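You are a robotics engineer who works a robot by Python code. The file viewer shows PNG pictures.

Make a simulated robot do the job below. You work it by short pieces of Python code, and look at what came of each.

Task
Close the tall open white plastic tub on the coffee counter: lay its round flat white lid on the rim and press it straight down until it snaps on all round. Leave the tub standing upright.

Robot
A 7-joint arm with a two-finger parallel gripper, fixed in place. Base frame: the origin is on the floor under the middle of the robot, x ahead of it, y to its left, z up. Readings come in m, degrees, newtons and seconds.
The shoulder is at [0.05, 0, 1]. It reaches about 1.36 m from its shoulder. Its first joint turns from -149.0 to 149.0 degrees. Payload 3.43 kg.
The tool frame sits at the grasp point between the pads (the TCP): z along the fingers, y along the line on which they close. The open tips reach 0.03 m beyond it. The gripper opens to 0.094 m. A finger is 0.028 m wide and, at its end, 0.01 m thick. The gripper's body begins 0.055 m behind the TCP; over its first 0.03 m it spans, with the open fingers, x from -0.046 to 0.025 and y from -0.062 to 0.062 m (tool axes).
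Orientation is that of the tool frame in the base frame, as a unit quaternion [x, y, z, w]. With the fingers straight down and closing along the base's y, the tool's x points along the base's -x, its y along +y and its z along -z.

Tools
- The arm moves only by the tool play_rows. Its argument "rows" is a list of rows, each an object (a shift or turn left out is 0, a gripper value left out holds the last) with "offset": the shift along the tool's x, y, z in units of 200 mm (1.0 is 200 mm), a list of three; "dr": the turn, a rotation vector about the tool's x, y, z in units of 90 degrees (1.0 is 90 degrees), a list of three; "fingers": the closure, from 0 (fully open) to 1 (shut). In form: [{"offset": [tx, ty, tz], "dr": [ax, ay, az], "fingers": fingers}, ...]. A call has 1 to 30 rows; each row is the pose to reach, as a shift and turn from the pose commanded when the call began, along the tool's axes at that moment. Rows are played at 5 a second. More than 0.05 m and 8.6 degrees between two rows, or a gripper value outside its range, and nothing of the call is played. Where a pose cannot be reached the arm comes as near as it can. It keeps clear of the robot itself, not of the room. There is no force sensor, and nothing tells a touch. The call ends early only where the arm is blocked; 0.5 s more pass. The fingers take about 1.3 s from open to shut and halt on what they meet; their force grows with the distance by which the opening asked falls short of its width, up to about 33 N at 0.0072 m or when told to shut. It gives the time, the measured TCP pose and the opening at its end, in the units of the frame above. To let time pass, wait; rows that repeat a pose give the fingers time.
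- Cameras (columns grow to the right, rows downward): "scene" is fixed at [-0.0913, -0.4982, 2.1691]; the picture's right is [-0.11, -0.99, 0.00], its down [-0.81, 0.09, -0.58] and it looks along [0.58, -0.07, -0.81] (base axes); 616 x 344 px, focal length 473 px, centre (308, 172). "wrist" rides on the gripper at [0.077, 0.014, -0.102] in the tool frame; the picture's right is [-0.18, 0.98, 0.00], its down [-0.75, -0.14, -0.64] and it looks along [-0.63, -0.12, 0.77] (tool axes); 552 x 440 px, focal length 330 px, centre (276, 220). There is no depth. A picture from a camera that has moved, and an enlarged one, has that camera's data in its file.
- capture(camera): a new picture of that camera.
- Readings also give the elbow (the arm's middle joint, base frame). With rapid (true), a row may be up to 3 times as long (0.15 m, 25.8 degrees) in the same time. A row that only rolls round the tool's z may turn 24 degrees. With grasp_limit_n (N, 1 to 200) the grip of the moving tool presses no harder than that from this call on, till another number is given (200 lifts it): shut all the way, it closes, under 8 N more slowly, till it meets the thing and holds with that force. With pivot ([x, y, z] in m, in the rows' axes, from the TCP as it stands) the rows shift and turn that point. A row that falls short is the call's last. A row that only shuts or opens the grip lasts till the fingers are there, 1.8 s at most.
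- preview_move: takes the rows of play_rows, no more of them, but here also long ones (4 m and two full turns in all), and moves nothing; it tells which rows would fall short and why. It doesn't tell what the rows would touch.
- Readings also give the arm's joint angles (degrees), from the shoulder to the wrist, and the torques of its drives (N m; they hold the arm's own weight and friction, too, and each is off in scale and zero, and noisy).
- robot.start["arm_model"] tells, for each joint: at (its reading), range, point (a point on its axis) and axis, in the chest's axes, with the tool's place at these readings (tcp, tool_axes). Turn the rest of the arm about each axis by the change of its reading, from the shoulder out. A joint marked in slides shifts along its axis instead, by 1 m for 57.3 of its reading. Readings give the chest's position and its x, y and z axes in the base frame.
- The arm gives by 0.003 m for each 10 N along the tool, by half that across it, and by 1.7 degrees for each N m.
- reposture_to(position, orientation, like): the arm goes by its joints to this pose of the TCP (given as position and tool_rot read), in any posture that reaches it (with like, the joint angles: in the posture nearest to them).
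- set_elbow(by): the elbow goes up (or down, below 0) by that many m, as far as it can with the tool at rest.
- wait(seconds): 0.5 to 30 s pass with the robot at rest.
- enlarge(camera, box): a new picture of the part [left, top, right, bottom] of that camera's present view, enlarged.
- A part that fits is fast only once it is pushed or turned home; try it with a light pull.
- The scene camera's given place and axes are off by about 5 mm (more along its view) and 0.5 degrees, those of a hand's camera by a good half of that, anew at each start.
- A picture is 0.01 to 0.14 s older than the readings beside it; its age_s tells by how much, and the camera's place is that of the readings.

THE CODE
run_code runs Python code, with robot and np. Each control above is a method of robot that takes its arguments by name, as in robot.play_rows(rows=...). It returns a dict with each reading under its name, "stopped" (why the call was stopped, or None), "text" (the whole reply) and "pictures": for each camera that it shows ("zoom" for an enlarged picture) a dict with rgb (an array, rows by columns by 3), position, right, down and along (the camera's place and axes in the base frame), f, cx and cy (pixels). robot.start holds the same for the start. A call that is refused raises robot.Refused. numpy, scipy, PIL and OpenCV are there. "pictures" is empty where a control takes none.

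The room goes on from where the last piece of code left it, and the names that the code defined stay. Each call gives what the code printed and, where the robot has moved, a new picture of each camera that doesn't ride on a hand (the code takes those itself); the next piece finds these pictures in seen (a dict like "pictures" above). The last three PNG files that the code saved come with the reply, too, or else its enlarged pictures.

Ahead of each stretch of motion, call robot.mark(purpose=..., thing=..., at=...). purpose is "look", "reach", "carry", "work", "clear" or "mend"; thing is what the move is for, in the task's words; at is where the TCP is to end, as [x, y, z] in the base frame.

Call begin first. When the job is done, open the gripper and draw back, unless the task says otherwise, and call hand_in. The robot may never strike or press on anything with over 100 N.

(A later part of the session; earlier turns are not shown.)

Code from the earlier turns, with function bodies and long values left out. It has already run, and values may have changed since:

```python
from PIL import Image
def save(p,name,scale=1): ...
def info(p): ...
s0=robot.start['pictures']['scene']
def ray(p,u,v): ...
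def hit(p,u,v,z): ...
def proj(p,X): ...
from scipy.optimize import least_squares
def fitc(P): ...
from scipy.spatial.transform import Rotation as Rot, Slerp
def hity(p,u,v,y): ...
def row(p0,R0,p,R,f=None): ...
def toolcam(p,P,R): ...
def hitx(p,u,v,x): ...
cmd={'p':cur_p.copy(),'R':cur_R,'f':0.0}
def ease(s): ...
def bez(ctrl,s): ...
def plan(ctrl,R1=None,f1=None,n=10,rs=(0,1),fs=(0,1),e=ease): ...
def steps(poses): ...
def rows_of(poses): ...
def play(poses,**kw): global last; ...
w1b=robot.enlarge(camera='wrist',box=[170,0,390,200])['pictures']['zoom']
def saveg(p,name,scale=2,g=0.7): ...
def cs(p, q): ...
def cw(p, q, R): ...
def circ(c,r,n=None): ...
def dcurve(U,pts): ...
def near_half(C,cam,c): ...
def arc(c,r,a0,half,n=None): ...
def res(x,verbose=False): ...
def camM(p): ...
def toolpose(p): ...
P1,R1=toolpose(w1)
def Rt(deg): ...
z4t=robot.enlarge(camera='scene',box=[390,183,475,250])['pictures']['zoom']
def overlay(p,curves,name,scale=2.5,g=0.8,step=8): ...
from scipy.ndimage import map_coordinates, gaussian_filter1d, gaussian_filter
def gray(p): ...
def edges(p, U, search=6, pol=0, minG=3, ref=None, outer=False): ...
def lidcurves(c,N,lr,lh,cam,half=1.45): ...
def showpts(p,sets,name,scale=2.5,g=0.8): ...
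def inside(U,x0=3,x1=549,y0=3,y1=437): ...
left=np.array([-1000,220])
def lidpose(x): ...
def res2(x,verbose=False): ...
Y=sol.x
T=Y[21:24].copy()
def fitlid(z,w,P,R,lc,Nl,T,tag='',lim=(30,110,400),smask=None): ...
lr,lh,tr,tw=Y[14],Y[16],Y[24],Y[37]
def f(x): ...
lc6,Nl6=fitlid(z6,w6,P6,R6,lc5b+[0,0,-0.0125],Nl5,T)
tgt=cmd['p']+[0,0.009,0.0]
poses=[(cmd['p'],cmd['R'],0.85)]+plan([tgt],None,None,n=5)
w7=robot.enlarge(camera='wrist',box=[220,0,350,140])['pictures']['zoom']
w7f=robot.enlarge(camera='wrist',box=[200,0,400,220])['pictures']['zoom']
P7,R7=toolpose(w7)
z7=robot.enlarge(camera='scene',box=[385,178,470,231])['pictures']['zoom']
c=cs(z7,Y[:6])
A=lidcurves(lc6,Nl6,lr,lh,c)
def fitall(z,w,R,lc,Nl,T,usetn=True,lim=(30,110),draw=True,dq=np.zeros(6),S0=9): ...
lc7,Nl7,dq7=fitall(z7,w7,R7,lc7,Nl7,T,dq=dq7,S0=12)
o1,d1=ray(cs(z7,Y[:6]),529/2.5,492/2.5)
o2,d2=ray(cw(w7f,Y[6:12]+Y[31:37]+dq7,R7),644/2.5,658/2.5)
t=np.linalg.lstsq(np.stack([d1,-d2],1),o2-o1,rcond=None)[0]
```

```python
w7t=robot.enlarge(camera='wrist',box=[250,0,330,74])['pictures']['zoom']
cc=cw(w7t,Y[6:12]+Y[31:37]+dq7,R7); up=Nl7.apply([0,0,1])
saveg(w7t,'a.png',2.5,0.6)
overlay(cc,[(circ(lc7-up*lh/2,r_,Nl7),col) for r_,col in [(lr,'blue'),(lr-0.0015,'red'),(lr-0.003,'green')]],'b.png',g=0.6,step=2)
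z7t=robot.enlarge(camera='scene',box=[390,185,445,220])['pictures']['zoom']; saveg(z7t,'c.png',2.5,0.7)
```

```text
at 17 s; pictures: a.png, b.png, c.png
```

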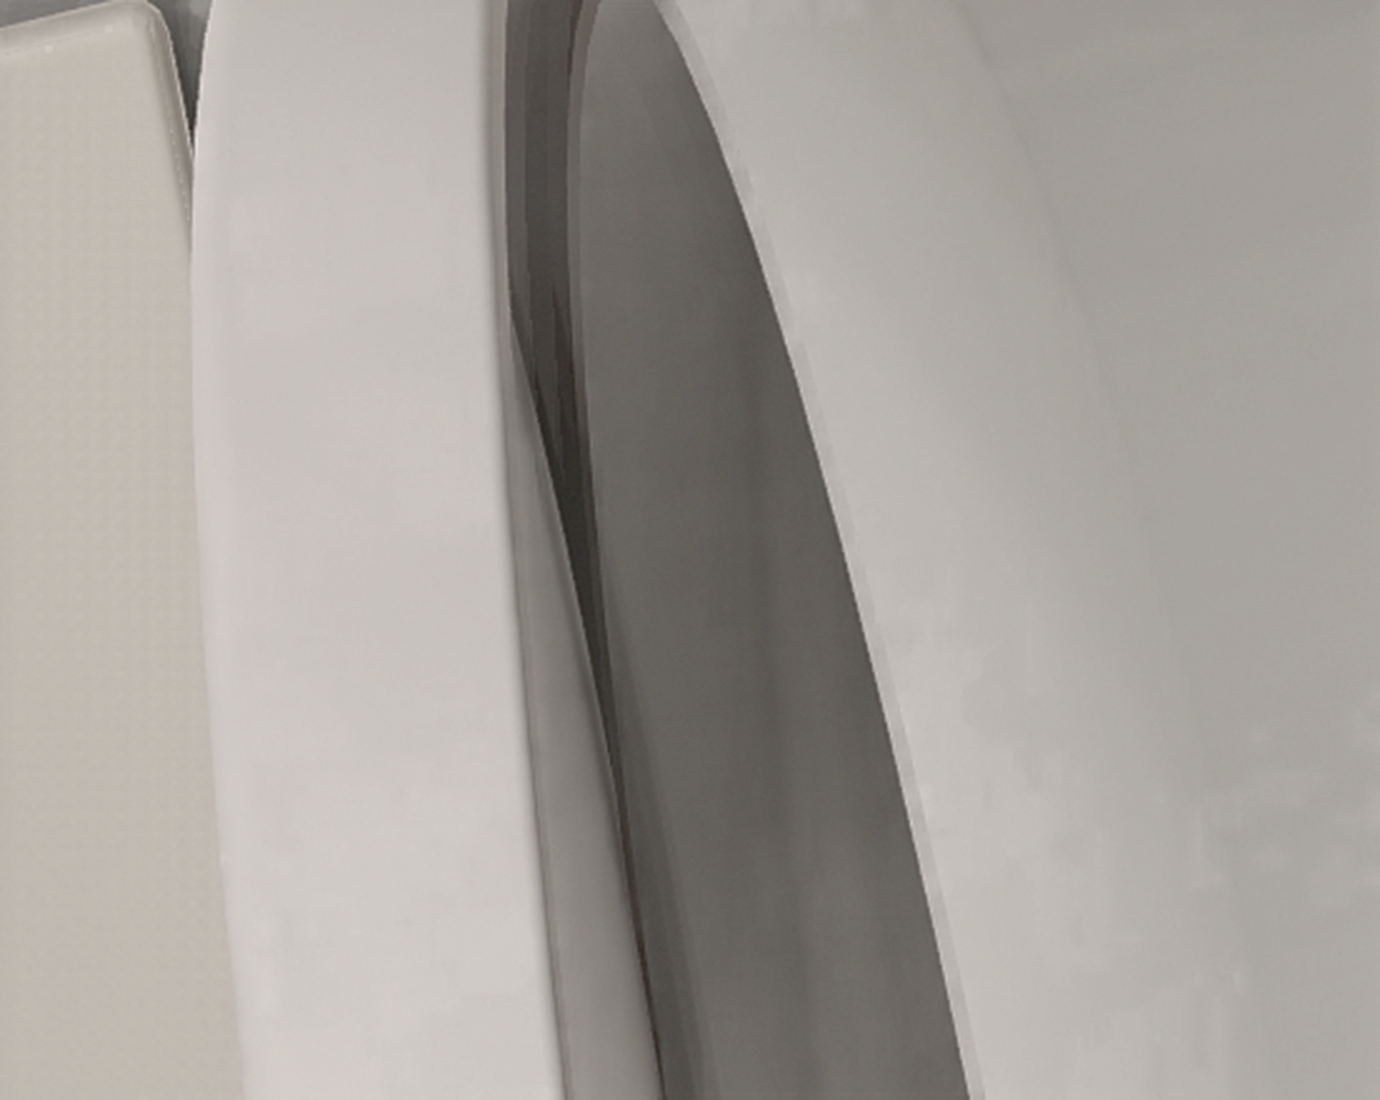

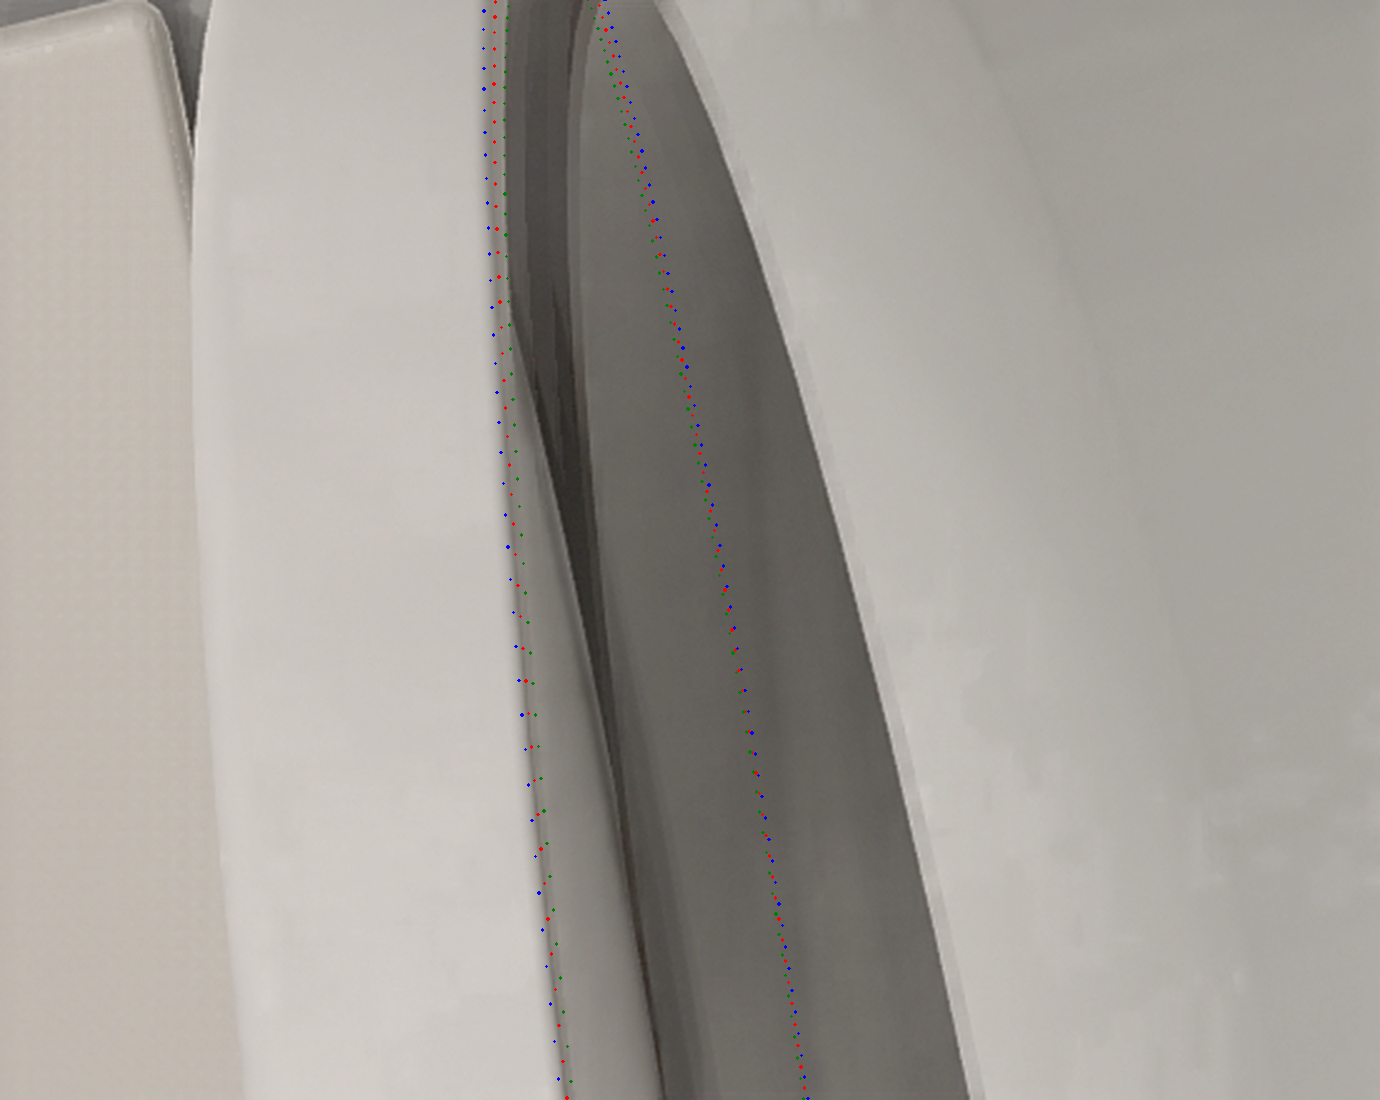

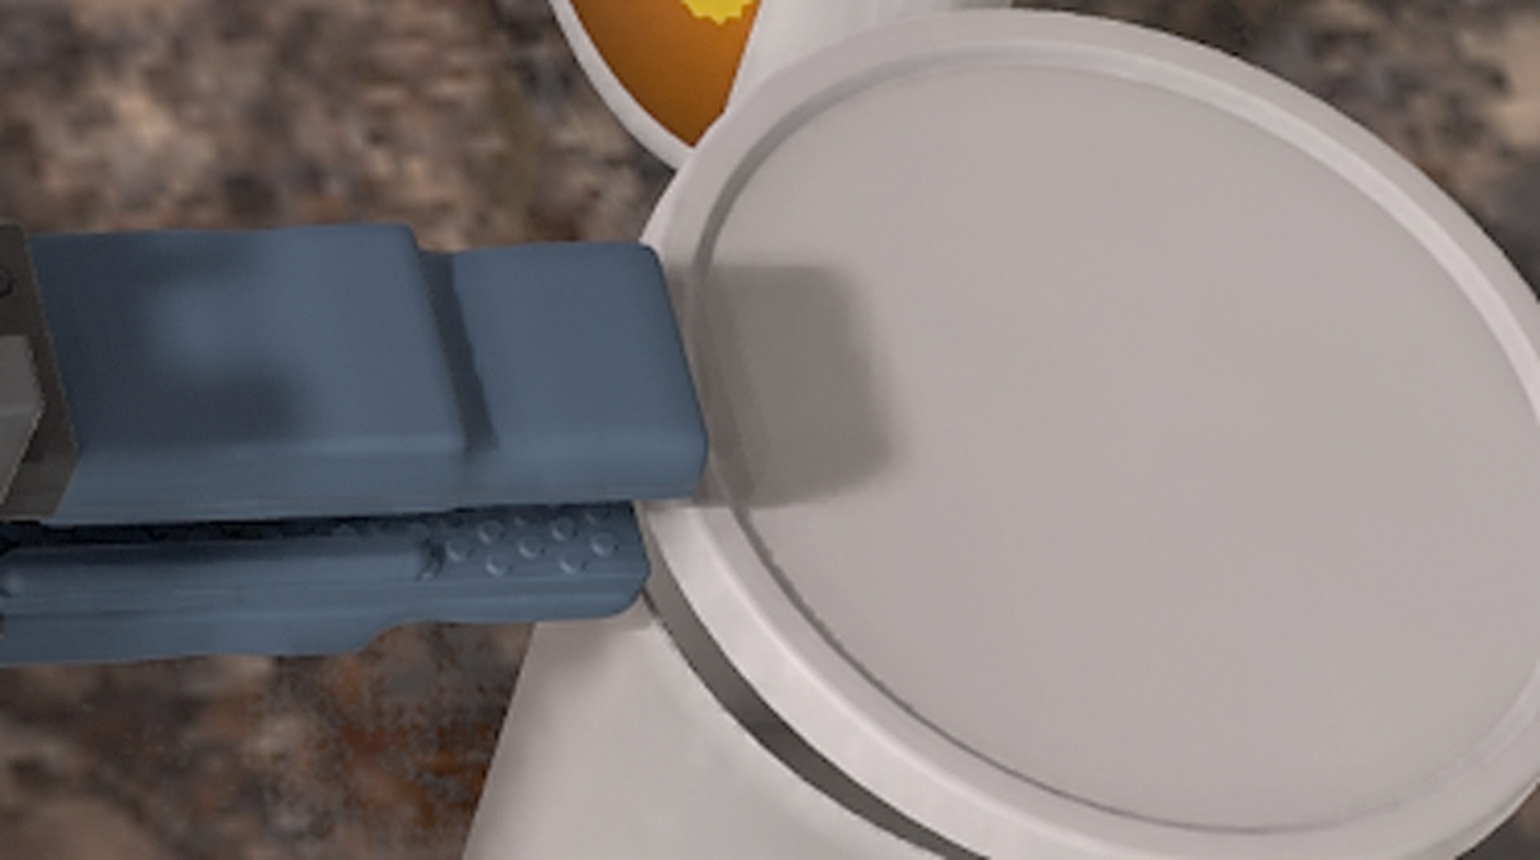

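```python
p0=cmd['p'].copy()
tgt=p0+[0,0.012,-0.0155]
robot.mark(purpose='carry',thing='lid',at=tgt.round(4).tolist())
offs=[(0.0001,-0.001),(0.0002,-0.0035),(0.0004,-0.007),(0.0006,-0.0105),(0.0009,-0.0135),(0.002,-0.015),(0.006,-0.0155),(0.0105,-0.0155),(0.012,-0.0155)]
r=play([(p0+[0,a,b],cmd['R'],None) for a,b in offs])
w8=robot.enlarge(camera='wrist',box=[200,0,330,140])['pictures']['zoom']
w8f=robot.enlarge(camera='wrist',box=[180,0,380,220])['pictures']['zoom']; saveg(w8f,'c.png',2.5,0.8)
P8,R8=toolpose(w8); print(P8,np.degrees((R8*cmd['R'].inv()).as_rotvec()))
z8=robot.enlarge(camera='scene',box=[385,178,470,231])['pictures']['zoom']
c=cs(z8,Y[:6]); A=lidcurves(T+[0,0,-0.002],Rot.identity(),lr,lh,c)
overlay(c,[(A['ft'],'red'),(A['nb'],'blue'),(circ(T,Y[24]),'yellow')],'a.png')
saveg(w8,'b.png',2.5,0.8)
```

```text
t: 18.6
position: [0.5528, -0.8043, 1.0595]
tool_rot: [0.002, 0.743, -0.669, -0.002]
grip_width: 0.0147
joint angles: [50.3, 95.8, 7.3, 9.3, -74.1, -41.5, -15.8]
joint torques: [3.34, 15.68, 0.93, 0.02, -0.52, 0.23, -0.43]
elbow: [0.4886, -0.5267, 1.07]
joints allow a turn about the tool's z of: [180.0, -150.0]
chest position: [0.0, 0.0, 0.9996]
chest axes: [[1.0, 0.0, 0.0], [0.0, 1.0, 0.0], [0.0, 0.0, 1.0]]
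stopped None cmd [ 0.5519 -0.8032  1.0602] err mm [ 0.9 -1.1 -0.7] rot err [-0.   -0.08 -0.12]
[ 0.55000333 -0.80395129  1.05956788] [-0.05888381 -0.02583162  0.08828046]
at 19 s; pictures: scene, c.png, a.png, b.png
```

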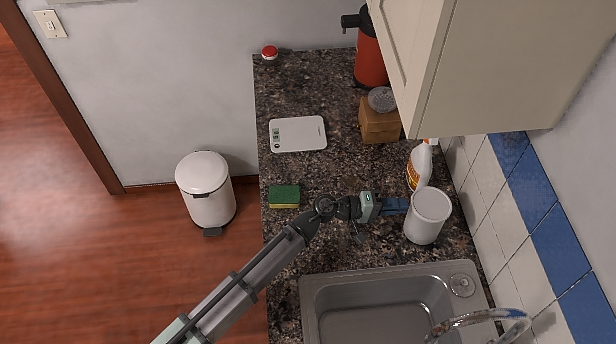

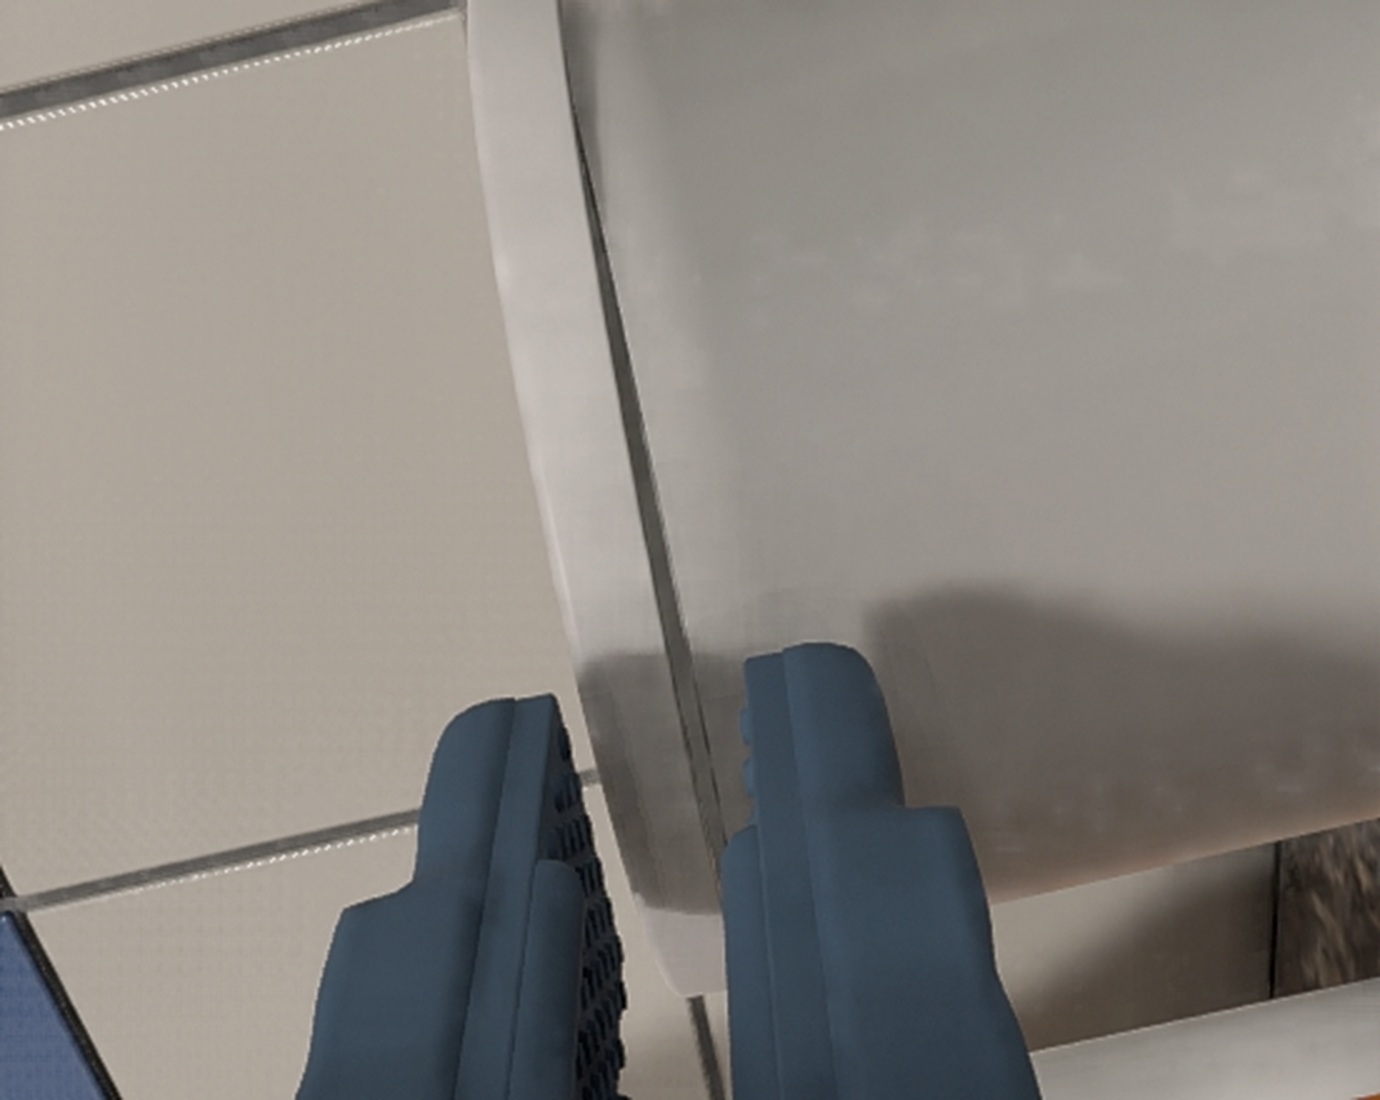

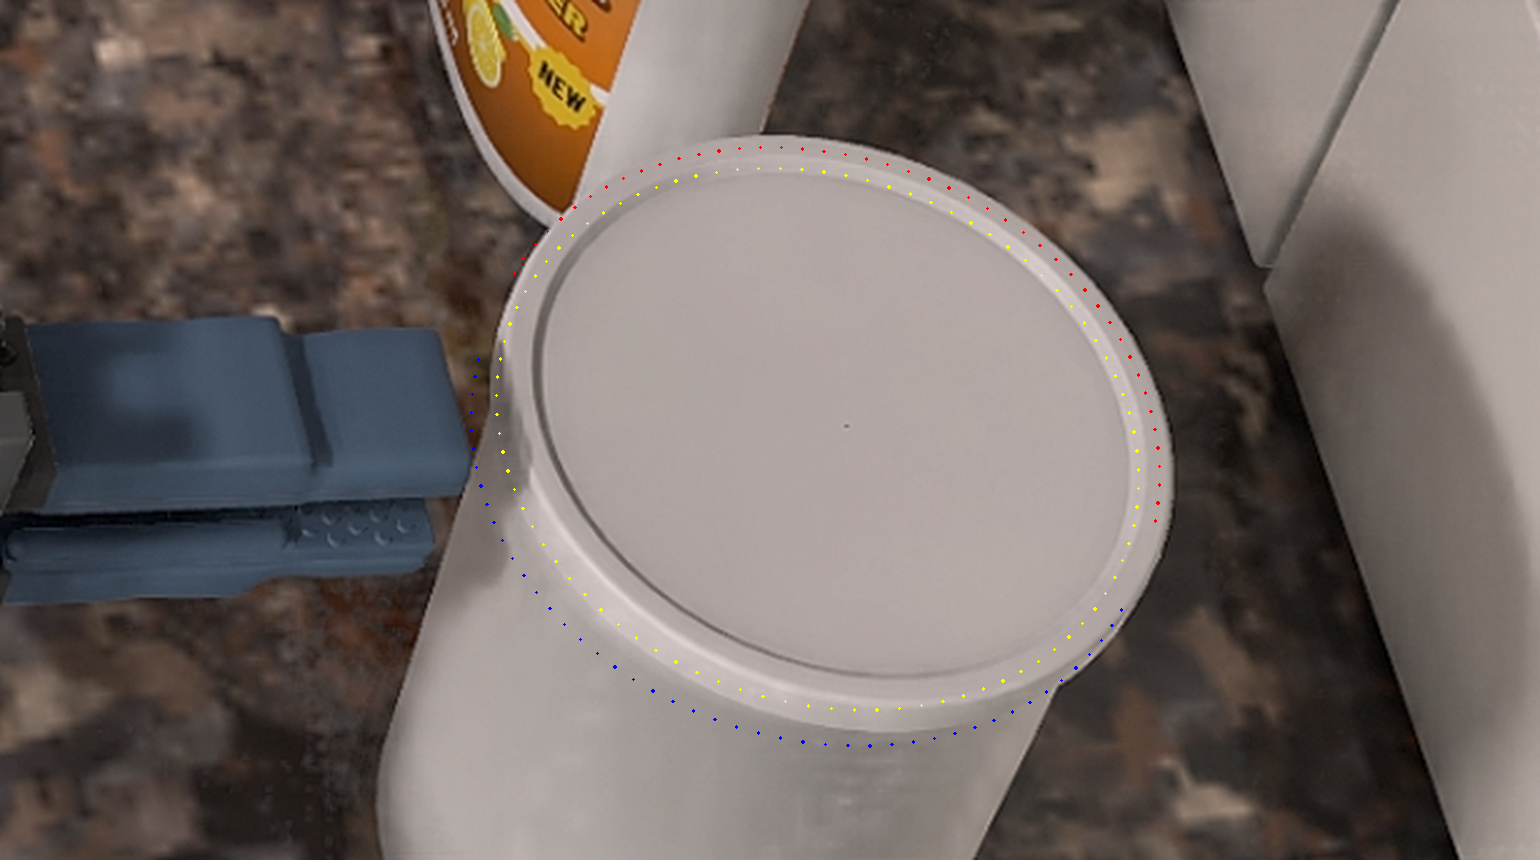

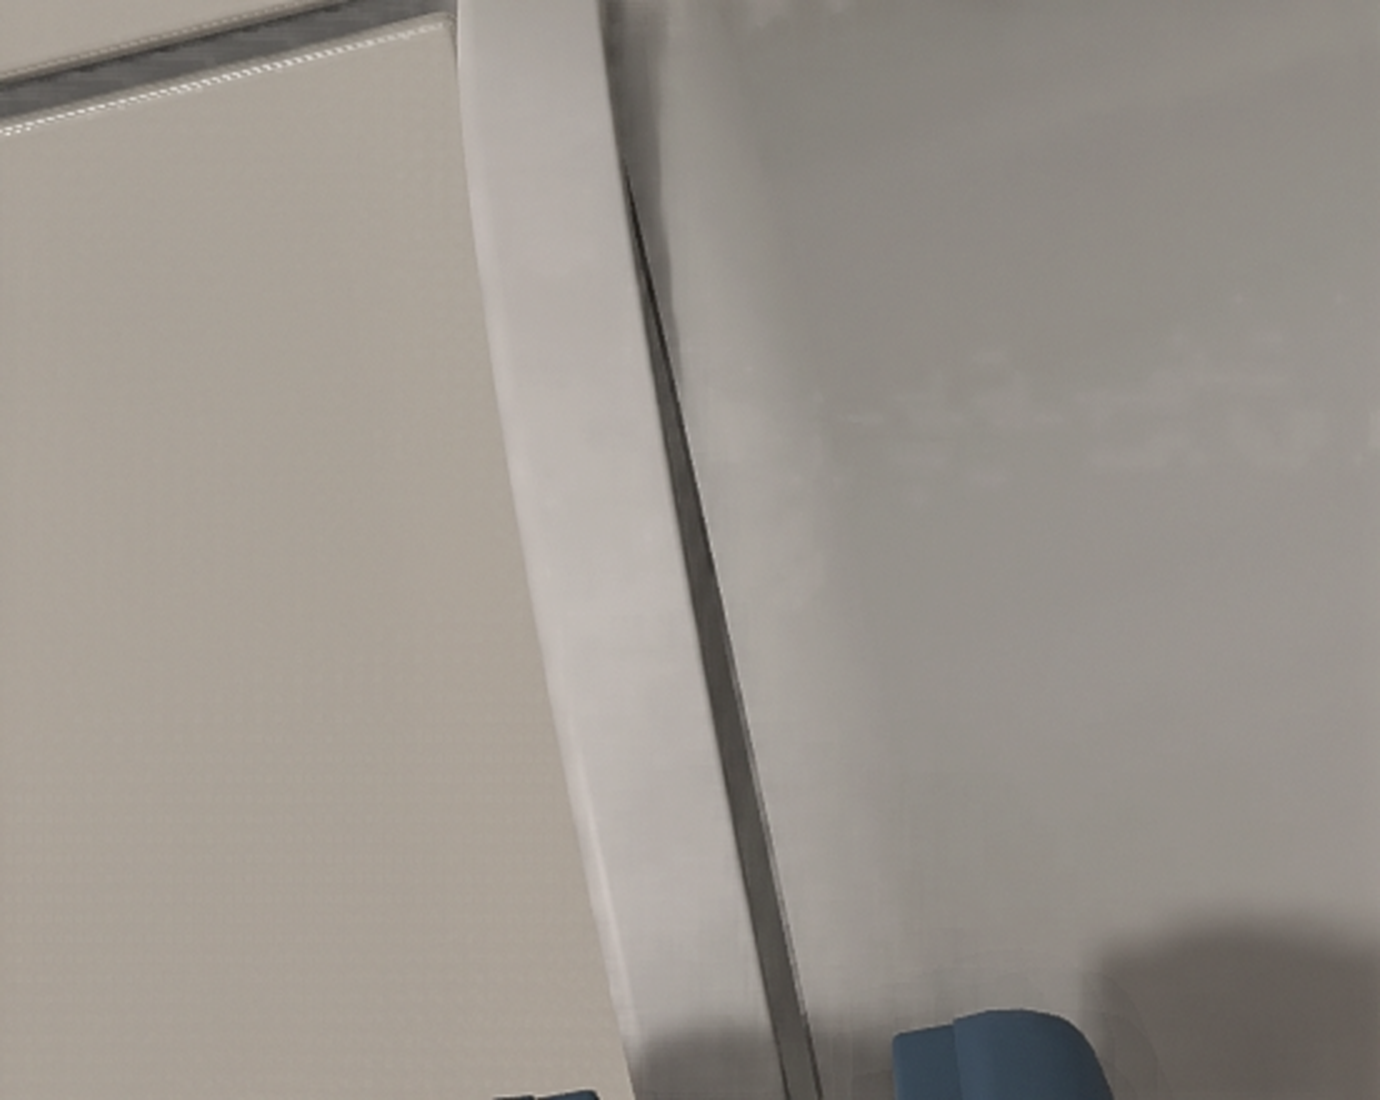

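```python
qs,qw=Y[:6],Y[6:12]+Y[31:37]
c=cs(z8,qs); lcg=T+[0,-0.002,0.002]; Ng=Rot.from_rotvec([np.radians(4.5),0,0])
L=lidcurves(lcg,Ng,lr,lh,c); ref=proj(c,lcg)[0]; e={}
U=proj(c,L['ft'])[::10]; e['sft']=edges(z8,U[U[:,0]>ref[0]-30],5,-1,5,ref)
# recess floor edge in the scene picture as a second circle
def rowedge(p,vs,u0f,half,pol):
    G=gaussian_filter(gray(p),0.8); out=[]
    for v in vs:
        u0=u0f(v); us=np.arange(u0-half,u0+half,0.25); g=gaussian_filter1d(map_coordinates(G,[0*us+v-0.5,us-0.5],order=1),2,order=1)*pol
        out.append((us[np.argmax(g)],v))
    return np.array(out)
e['nt']=rowedge(w8,range(30,370,15),lambda v:np.interp(v*2.5,[0,200,400,700,1000],[458,472,500,552,613])/2.5,5,1)
e['nb']=rowedge(w8,range(100,400,15),lambda v:np.interp(v*2.5,[200,400,700,1000],[628,660,710,765])/2.5,4,-1)
e['tn']=rowedge(w8,range(130,400,15),lambda v:np.interp(v*2.5,[300,400,700,1000],[657,680,740,800])/2.5,3,1)
side=np.array([690,995])/2.5
def f(x):
    N=Rot.from_rotvec([x[3],x[4],0]); cc=cw(w8,qw+x[5:11],R8); A=lidcurves(x[:3],N,lr,lh,c,1.6); B=lidcurves(x[:3],N,lr,lh,cc,1.4); o=[x[5:8]/0.0015,x[8:11]/np.radians(0.2)]
    a=near_half(None,cc,T)
    for k,cam,C in [('sft',c,A['ft']),('nt',cc,B['nt']),('nb',cc,B['nb']),('tn',cc,arc(T,tr-tw,a,1.45))]: o.append(dcurve(proj(cam,C),e[k]))
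    o.append(dcurve(proj(c,A['nb']),np.array([(1100,648),(1075,672),(890,731)])/2.5))
    return np.concatenate(o)
s=least_squares(f,np.r_[lcg,Ng.as_rotvec()[:2],np.zeros(6)],x_scale=0.001,loss='soft_l1',f_scale=0.7); lc8=s.x[:3]; Nl8=Rot.from_rotvec([s.x[3],s.x[4],0]); dq8=s.x[5:]
print('lid-tub',((lc8-T)*1000).round(2),np.degrees(s.x[3:5]).round(2),dq8.round(4),np.median(np.abs(s.fun)))
print('near skirt bottom outer',((lc8+Nl8.apply([0,lr,-lh/2])-T)*1000).round(1),'far',((lc8+Nl8.apply([0,-lr,-lh/2])-T)*1000).round(1),'far top',((lc8+Nl8.apply([0,-lr,lh/2])-T)*1000).round(1))
cc=cw(w8,qw+dq8,R8); A=lidcurves(lc8,Nl8,lr,lh,c); B=lidcurves(lc8,Nl8,lr,lh,cc)
overlay(c,[(A['ft'],'red'),(A['nb'],'blue')],'a.png'); overlay(cc,[(B['nt'],'red'),(B['nb'],'blue'),(circ(T,tr),'yellow')],'b.png',step=6)
c0=cs(s0,qs)
print('wall',[hit(c0,u/2.5,v/2.5,0.9104).round(3) for u,v in [(1100,370),(1180,590),(1222,715)]])
yw=hit(c0,1180/2.5,590/2.5,0.9104)[1]; cb=hity(c0,1385/2.5,320/2.5,yw); print('cab',cb.round(3),hit(c0,1022/2.5,346/2.5,cb[2]).round(3))
# spray bottle head from wrist + scene
o1,d1=ray(cw(w1b,Y[6:12],R1),15/2.5,600/2.5); o2,d2=ray(c0,1082/2.5,345/2.5)
t=np.linalg.lstsq(np.stack([d1,-d2],1),o2-o1,rcond=None)[0]; print('spray head',(o1+t[0]*d1).round(3),(o2+t[1]*d2).round(3))
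for u,v in [(15,600),(95,538),(100,808),(420,440),(480,720)]: print(hity(cw(w1b,Y[6:12],R1),u/2.5,v/2.5,-0.925).round(3))
```

```text
lid-tub [-0.22 -1.79  2.44] [3.97 0.51] [-0.0013 -0.0012 -0.0011  0.0017 -0.0009 -0.0064] 0.14160432187086502
near skirt bottom outer [-0.2 55.5  2. ] far [ -0.3 -58.4  -5.9] far top [ -0.2 -59.    2.8]
wall [array([ 0.85 , -1.041,  0.91 ]), array([ 0.514, -1.046,  0.91 ]), array([ 0.357, -1.045,  0.91 ])]
cab [ 0.471 -1.046  1.448] [ 0.476 -0.752  1.448]
spray head [ 0.699 -0.915  1.172] [ 0.692 -0.918  1.168]
[ 0.702 -0.925  1.177]
[ 0.686 -0.925  1.139]
[ 0.788 -0.925  1.178]
[ 0.675 -0.925  1.014]
[ 0.78  -0.925  1.02 ]
at 19 s; pictures: a.png, b.png
```

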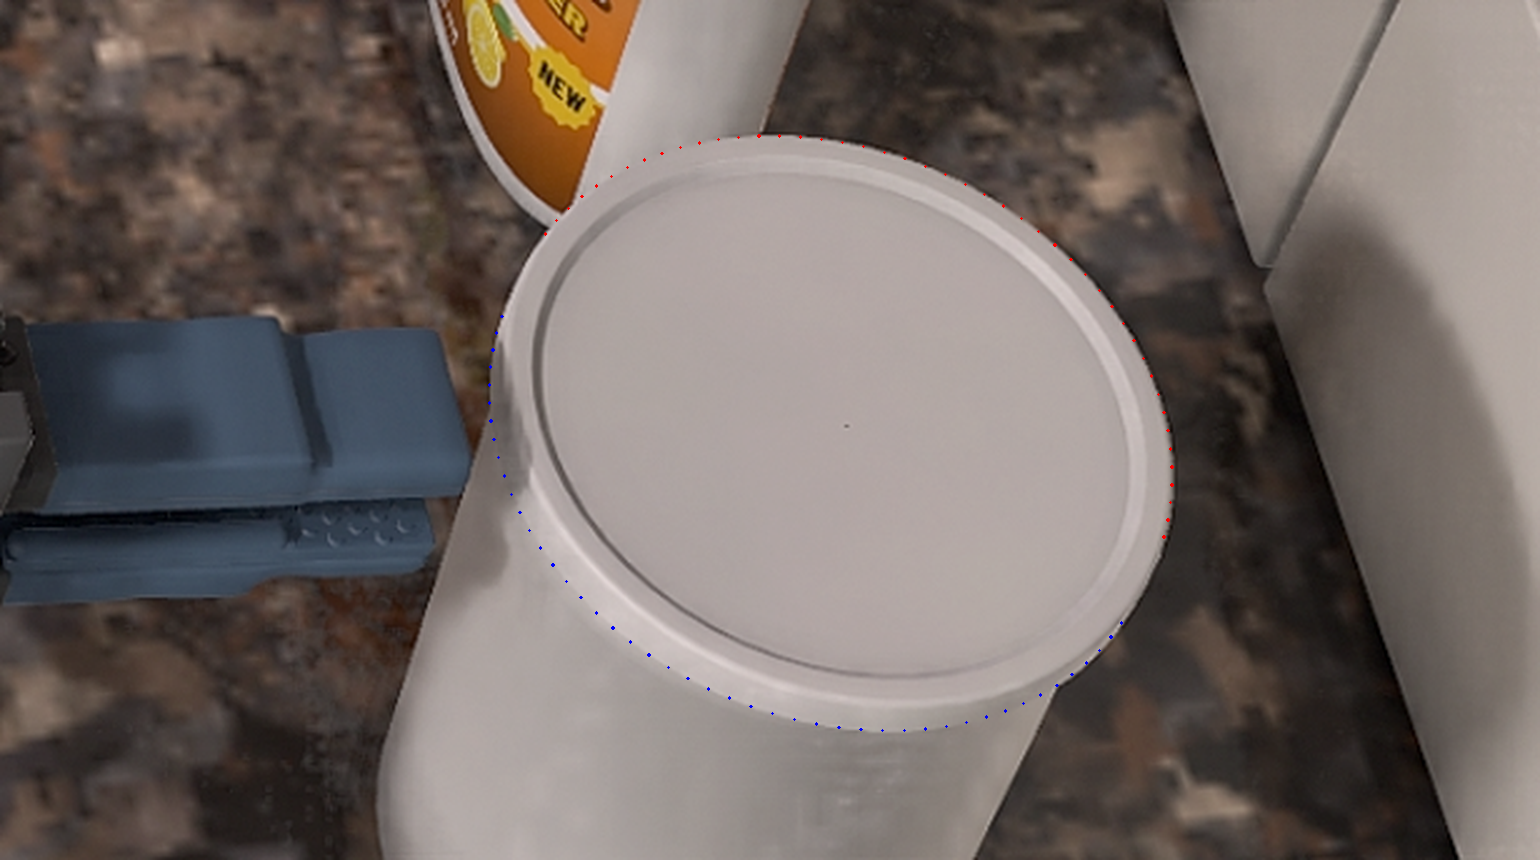

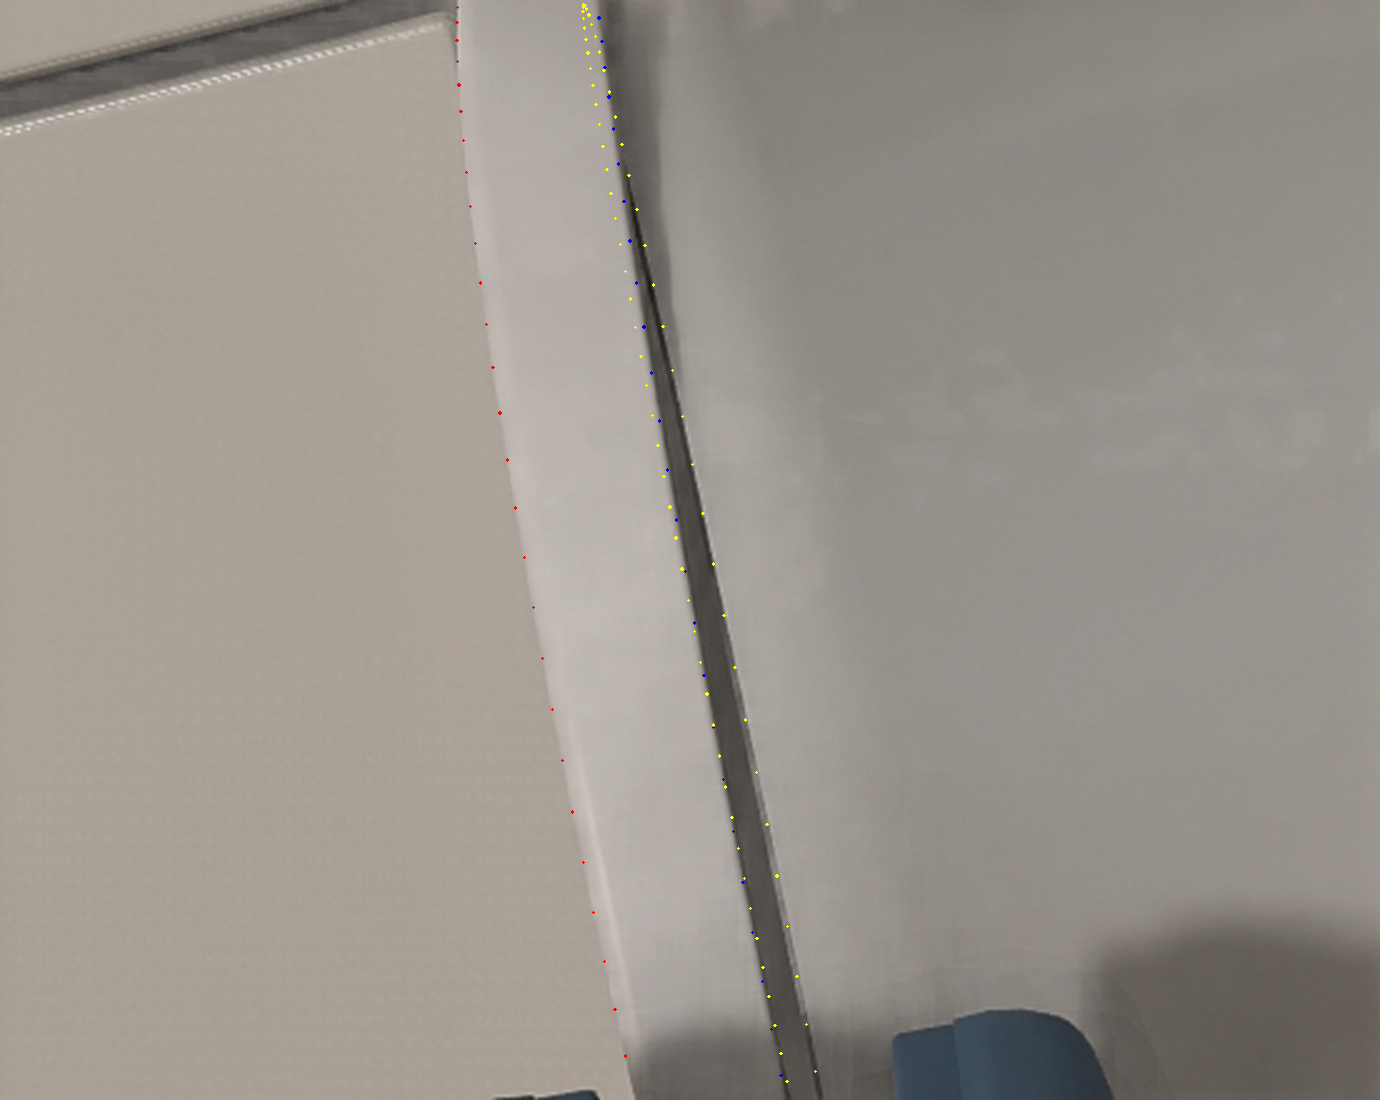

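```python
def plan_tip(ctrl,R1,f1,n,rs=(0,1),fs=(0,1)):
    p0,R0_,f0=cmd['p'],cmd['R'],cmd['f']; tip0=p0+R0_.apply([0,0,0.03])
    sl=Slerp([0,1],Rot.concatenate([R0_,R1])); out=[]
    for i in range(1,n+1):
        t=i/n; R=sl(ease(np.clip((t-rs[0])/(rs[1]-rs[0]),0,1)))
        f=None if f1 is None else f0+(f1-f0)*np.clip((t-fs[0])/(fs[1]-fs[0]),0,1)
        out.append((bez([tip0]+list(ctrl),ease(t))-R.apply([0,0,0.03]),R,f))
    return out
tx=0.5515
poses=plan_tip([[tx,-0.822,1.125],[tx,-0.87,1.135],[tx,-0.985,1.13],[tx,-0.9775,1.052]],Rt(70),1.0,20,rs=(0.1,0.85),fs=(0.1,0.5))
print(steps(poses))
for p,R,f in poses: print((p+R.apply([0,0,0.03])).round(3),'low corner',(p+R.apply([0,0.018,0.03])).round(3)[1:],'wrist',(p+R.apply([0,0,-0.2])).round(3)[1:])
pv=robot.preview_move(rows=rows_of(poses)); print(pv['text'])
if 'every row is in reach' in pv['text']:
    robot.mark(purpose='reach',thing='lid',at=poses[-1][0].round(4).tolist())
    r=play(poses)
    w9=robot.capture(camera='wrist')['pictures']['wrist']; saveg(w9,'b.png',2,0.8)
    P9,R9=toolpose(w9); print(P9,np.degrees((R9*cmd['R'].inv()).as_rotvec()))
    z9=robot.enlarge(camera='scene',box=[385,178,470,231])['pictures']['zoom']
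    c=cs(z9,Y[:6]); A=lidcurves(lc8,Nl8,lr,lh,c); overlay(c,[(A['ft'],'red'),(A['nb'],'blue')],'a.png')
```

```text
(np.float64(0.020345871256973277), np.float64(6.390553380581522))
[ 0.552 -0.833  1.059] low corner [-0.831  1.041] wrist [-0.604  1.083]
[ 0.552 -0.832  1.064] low corner [-0.83   1.046] wrist [-0.603  1.088]
[ 0.552 -0.832  1.072] low corner [-0.83   1.054] wrist [-0.603  1.1  ]
[ 0.552 -0.832  1.082] low corner [-0.829  1.064] wrist [-0.605  1.118]
[ 0.552 -0.835  1.092] low corner [-0.831  1.074] wrist [-0.61   1.142]
[ 0.552 -0.84   1.101] low corner [-0.835  1.084] wrist [-0.62   1.169]
[ 0.552 -0.848  1.109] low corner [-0.841  1.093] wrist [-0.636  1.198]
[ 0.552 -0.86   1.116] low corner [-0.851  1.1  ] wrist [-0.658  1.225]
[ 0.552 -0.874  1.12 ] low corner [-0.864  1.105] wrist [-0.685  1.251]
[ 0.552 -0.891  1.121] low corner [-0.879  1.108] wrist [-0.718  1.273]
[ 0.552 -0.909  1.12 ] low corner [-0.896  1.108] wrist [-0.754  1.29 ]
[ 0.552 -0.927  1.116] low corner [-0.913  1.105] wrist [-0.79   1.301]
[ 0.552 -0.943  1.11 ] low corner [-0.928  1.1  ] wrist [-0.824  1.306]
[ 0.552 -0.957  1.101] low corner [-0.941  1.093] wrist [-0.854  1.307]
[ 0.552 -0.967  1.091] low corner [-0.95   1.084] wrist [-0.877  1.302]
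[ 0.552 -0.973  1.08 ] low corner [-0.957  1.074] wrist [-0.892  1.295]
[ 0.552 -0.977  1.069] low corner [-0.96   1.063] wrist [-0.898  1.286]
[ 0.552 -0.978  1.06 ] low corner [-0.961  1.054] wrist [-0.899  1.277]
[ 0.552 -0.978  1.054] low corner [-0.961  1.048] wrist [-0.899  1.27 ]
[ 0.552 -0.978  1.052] low corner [-0.961  1.046] wrist [-0.899  1.268]
every row is in reach
t: 22.9
position: [0.5519, -0.9683, 1.0802]
tool_rot: [-0.001, 0.985, -0.173, 0.001]
grip_width: 0.0
joint angles: [60.9, 104.6, 15.2, 17.1, -9.5, -87.0, -61.9]
joint torques: [2.95, 22.46, 4.75, 1.03, 0.52, 0.36, -0.44]
elbow: [0.5031, -0.8171, 1.2397]
joints allow a turn about the tool's z of: [230.0, -110.0]
chest position: [0.0, 0.0, 0.9996]
chest axes: [[1.0, 0.0, 0.0], [0.0, 1.0, 0.0], [0.0, 0.0, 1.0]]
stopped None cmd [ 0.5515 -0.9672  1.0802] err mm [ 0.4 -1.1  0. ] rot err [ 0.08 -0.09  0.13]
[ 0.55056928 -0.96637486  1.07987995] [ 0.05123245 -0.13607707  0.06353411]
at 23 s; pictures: scene, b.png, a.png
```

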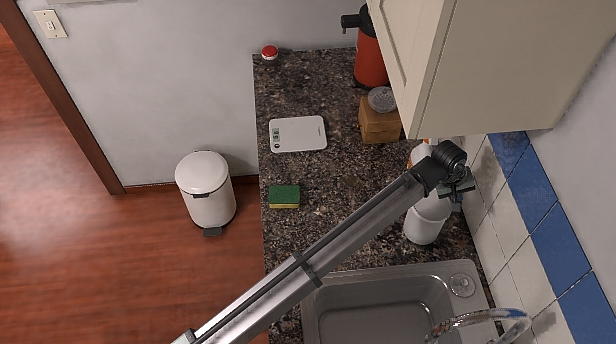

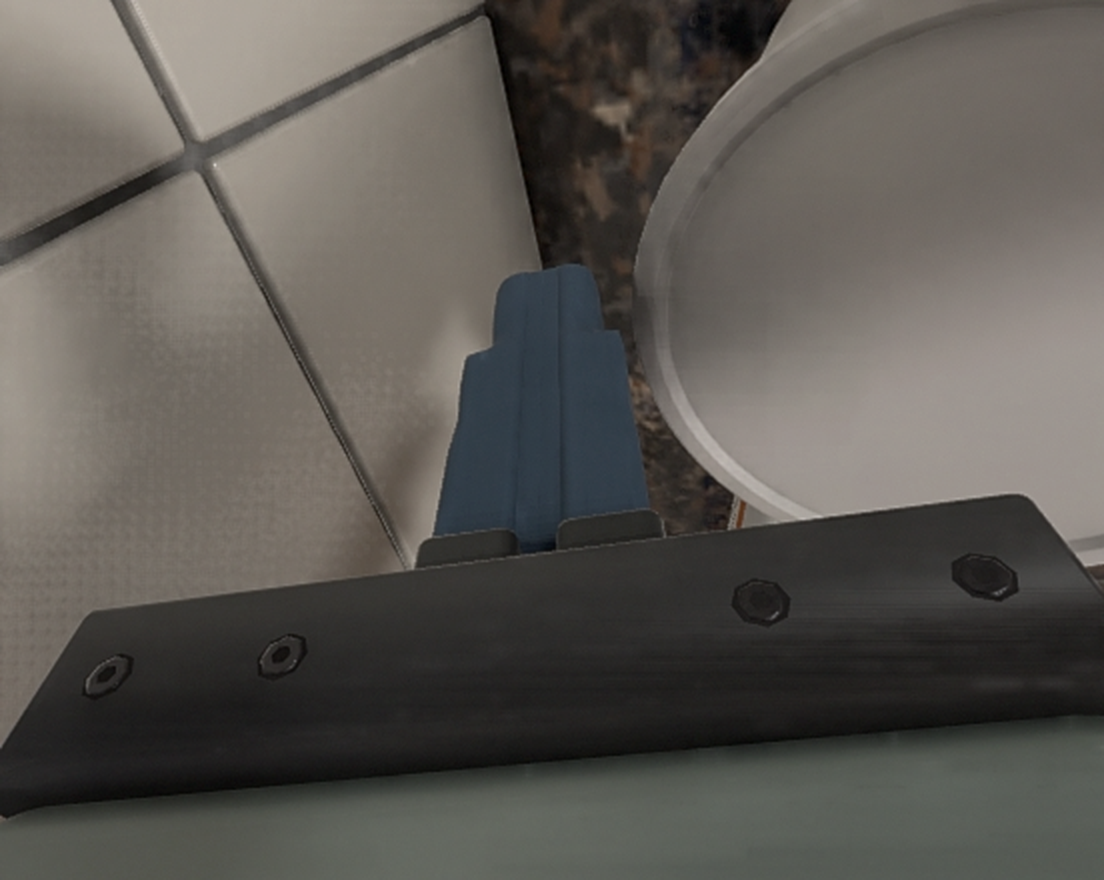

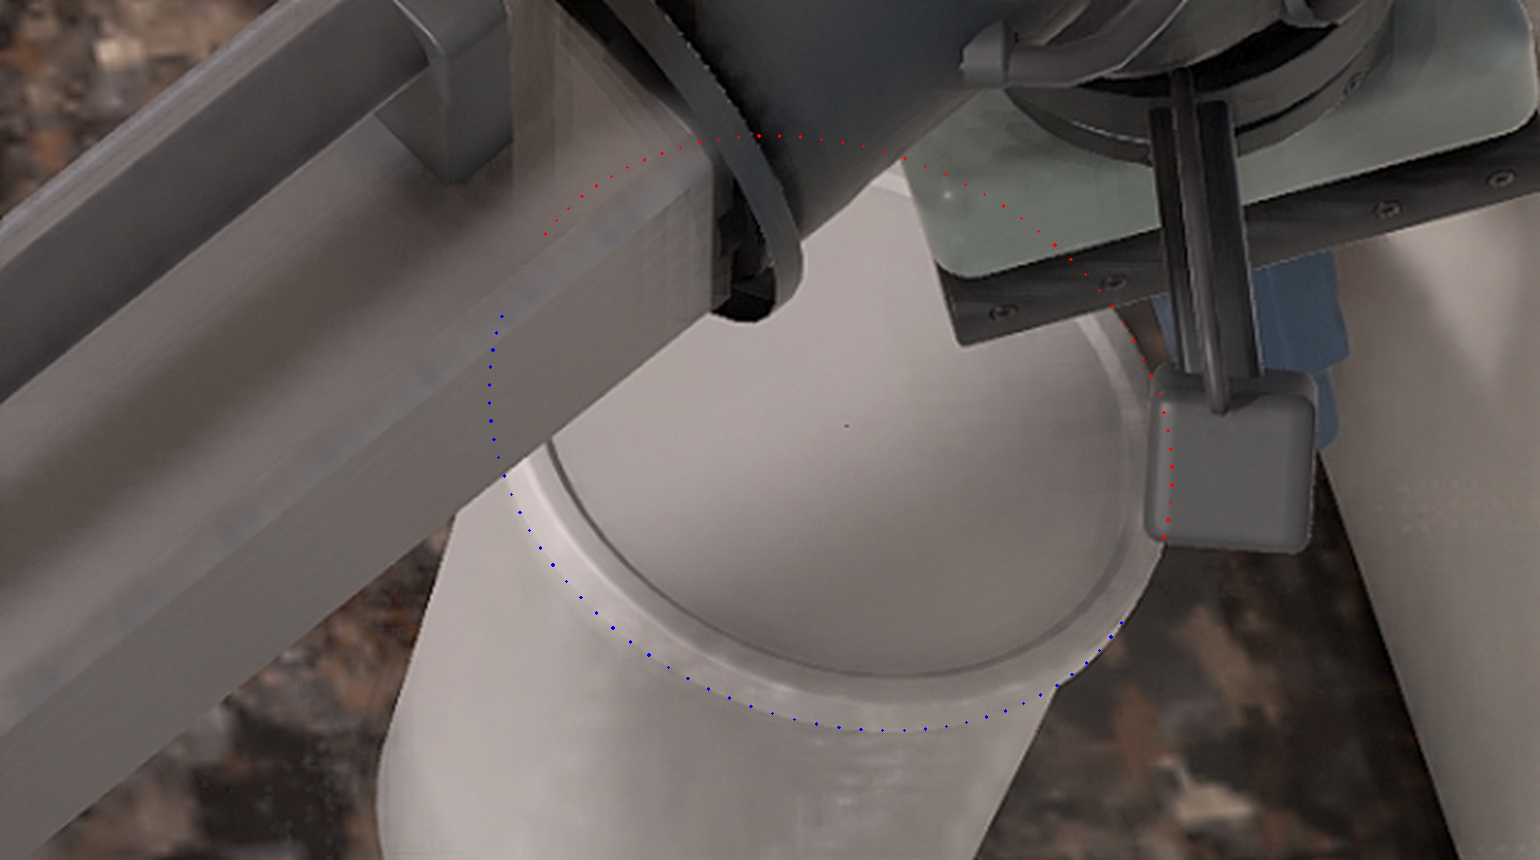

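```python
w9b=robot.enlarge(camera='wrist',box=[230,80,380,230])['pictures']['zoom']
cc=cw(w9b,Y[6:12],R9); tc=toolcam(cc,P9,R9)
up=Nl8.apply([0,0,1]); top=circ(lc8+up*(lh/2-0.0004),lr,Nl8); bot=circ(lc8-up*(lh/2),lr,Nl8)
line=np.array([P9+R9.apply([x,0.0108,0.021]) for x in np.linspace(-0.014,0.014,200)])
overlay(cc,[(top,'red'),(bot,'blue'),(line,'yellow')],'a.png',g=0.6,step=4)
Lt=R9.inv().apply(top-P9); i=np.argmin(Lt[:,1]); print('lid far top edge in tool',Lt[i].round(4))
U=proj(cc,top); print('pred min u',U[:,0].min()*2.5)
```

```text
lid far top edge in tool [-0.0001  0.0159  0.0202]
pred min u 760.5055808726785
at 23 s; pictures: a.png
```

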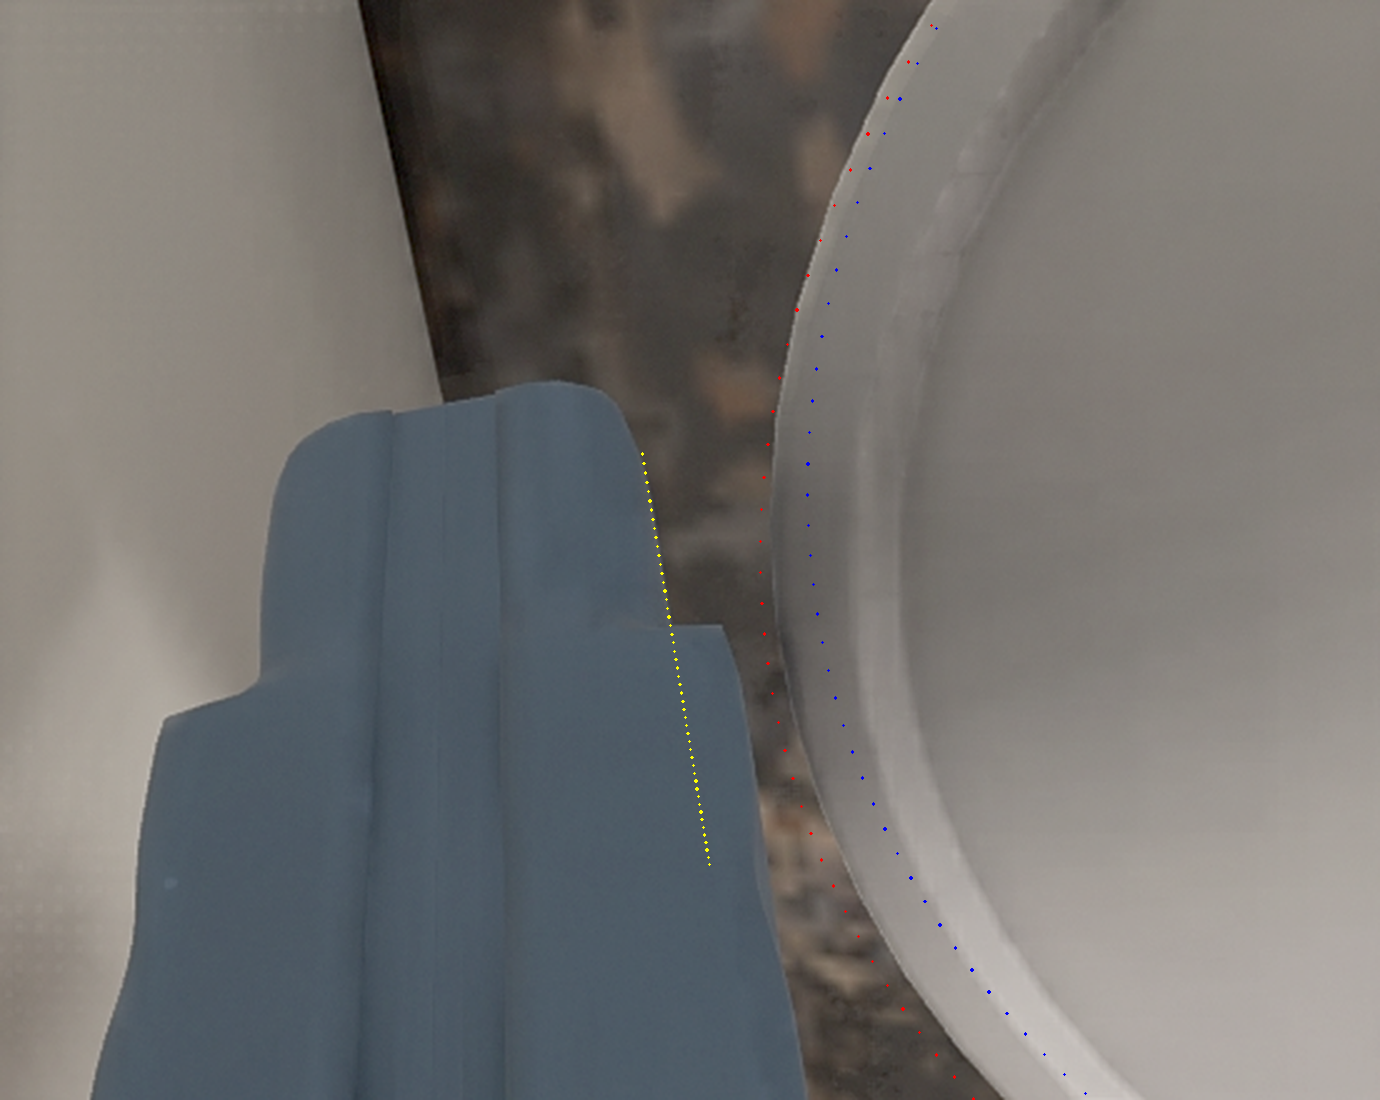

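```python
p0=cmd['p'].copy(); tgt=p0+[0,0.0095,0]
robot.mark(purpose='work',thing='lid',at=tgt.round(4).tolist())
r=play([(p0+[0,a,0],cmd['R'],None) for a in [0.002,0.0045,0.0065,0.0078,0.0088,0.0095]])
w10=robot.enlarge(camera='wrist',box=[230,80,380,230])['pictures']['zoom']; saveg(w10,'b.png',2,0.6)
z10=robot.enlarge(camera='scene',box=[385,178,470,231])['pictures']['zoom']
c=cs(z10,Y[:6]); A=lidcurves(lc8,Nl8,lr,lh,c); B=lidcurves(T+[0,0,-0.002],Rot.identity(),lr,lh,c); overlay(c,[(A['ft'],'red'),(A['nb'],'red'),(B['ft'],'blue'),(B['nb'],'blue')],'a.png')
z10t=robot.enlarge(camera='scene',box=[390,183,475,250])['pictures']['zoom']
ov=np.stack([gray(z4t),gray(z10t),gray(z10t)],2); Image.fromarray(np.clip(ov*1.3,0,255).astype(np.uint8)).resize((1540,860),Image.LANCZOS).save('c.png')
```

```text
t: 24.3
position: [0.5508, -0.9585, 1.0806]
tool_rot: [-0.001, 0.985, -0.173, 0.001]
grip_width: 0.0
joint angles: [60.6, 104.7, 15.0, 16.9, -9.6, -87.1, -61.7]
joint torques: [3.08, 21.43, 5.63, 2.21, 0.37, 0.23, -0.43]
elbow: [0.5048, -0.8049, 1.2413]
joints allow a turn about the tool's z of: [230.0, -110.0]
chest position: [0.0, 0.0, 0.9996]
chest axes: [[1.0, 0.0, 0.0], [0.0, 1.0, 0.0], [0.0, 0.0, 1.0]]
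stopped None cmd [ 0.5515 -0.9577  1.0802] err mm [-0.7 -0.8  0.4] rot err [ 0.08 -0.09  0.13]
at 24 s; pictures: scene, b.png, a.png, c.png
```

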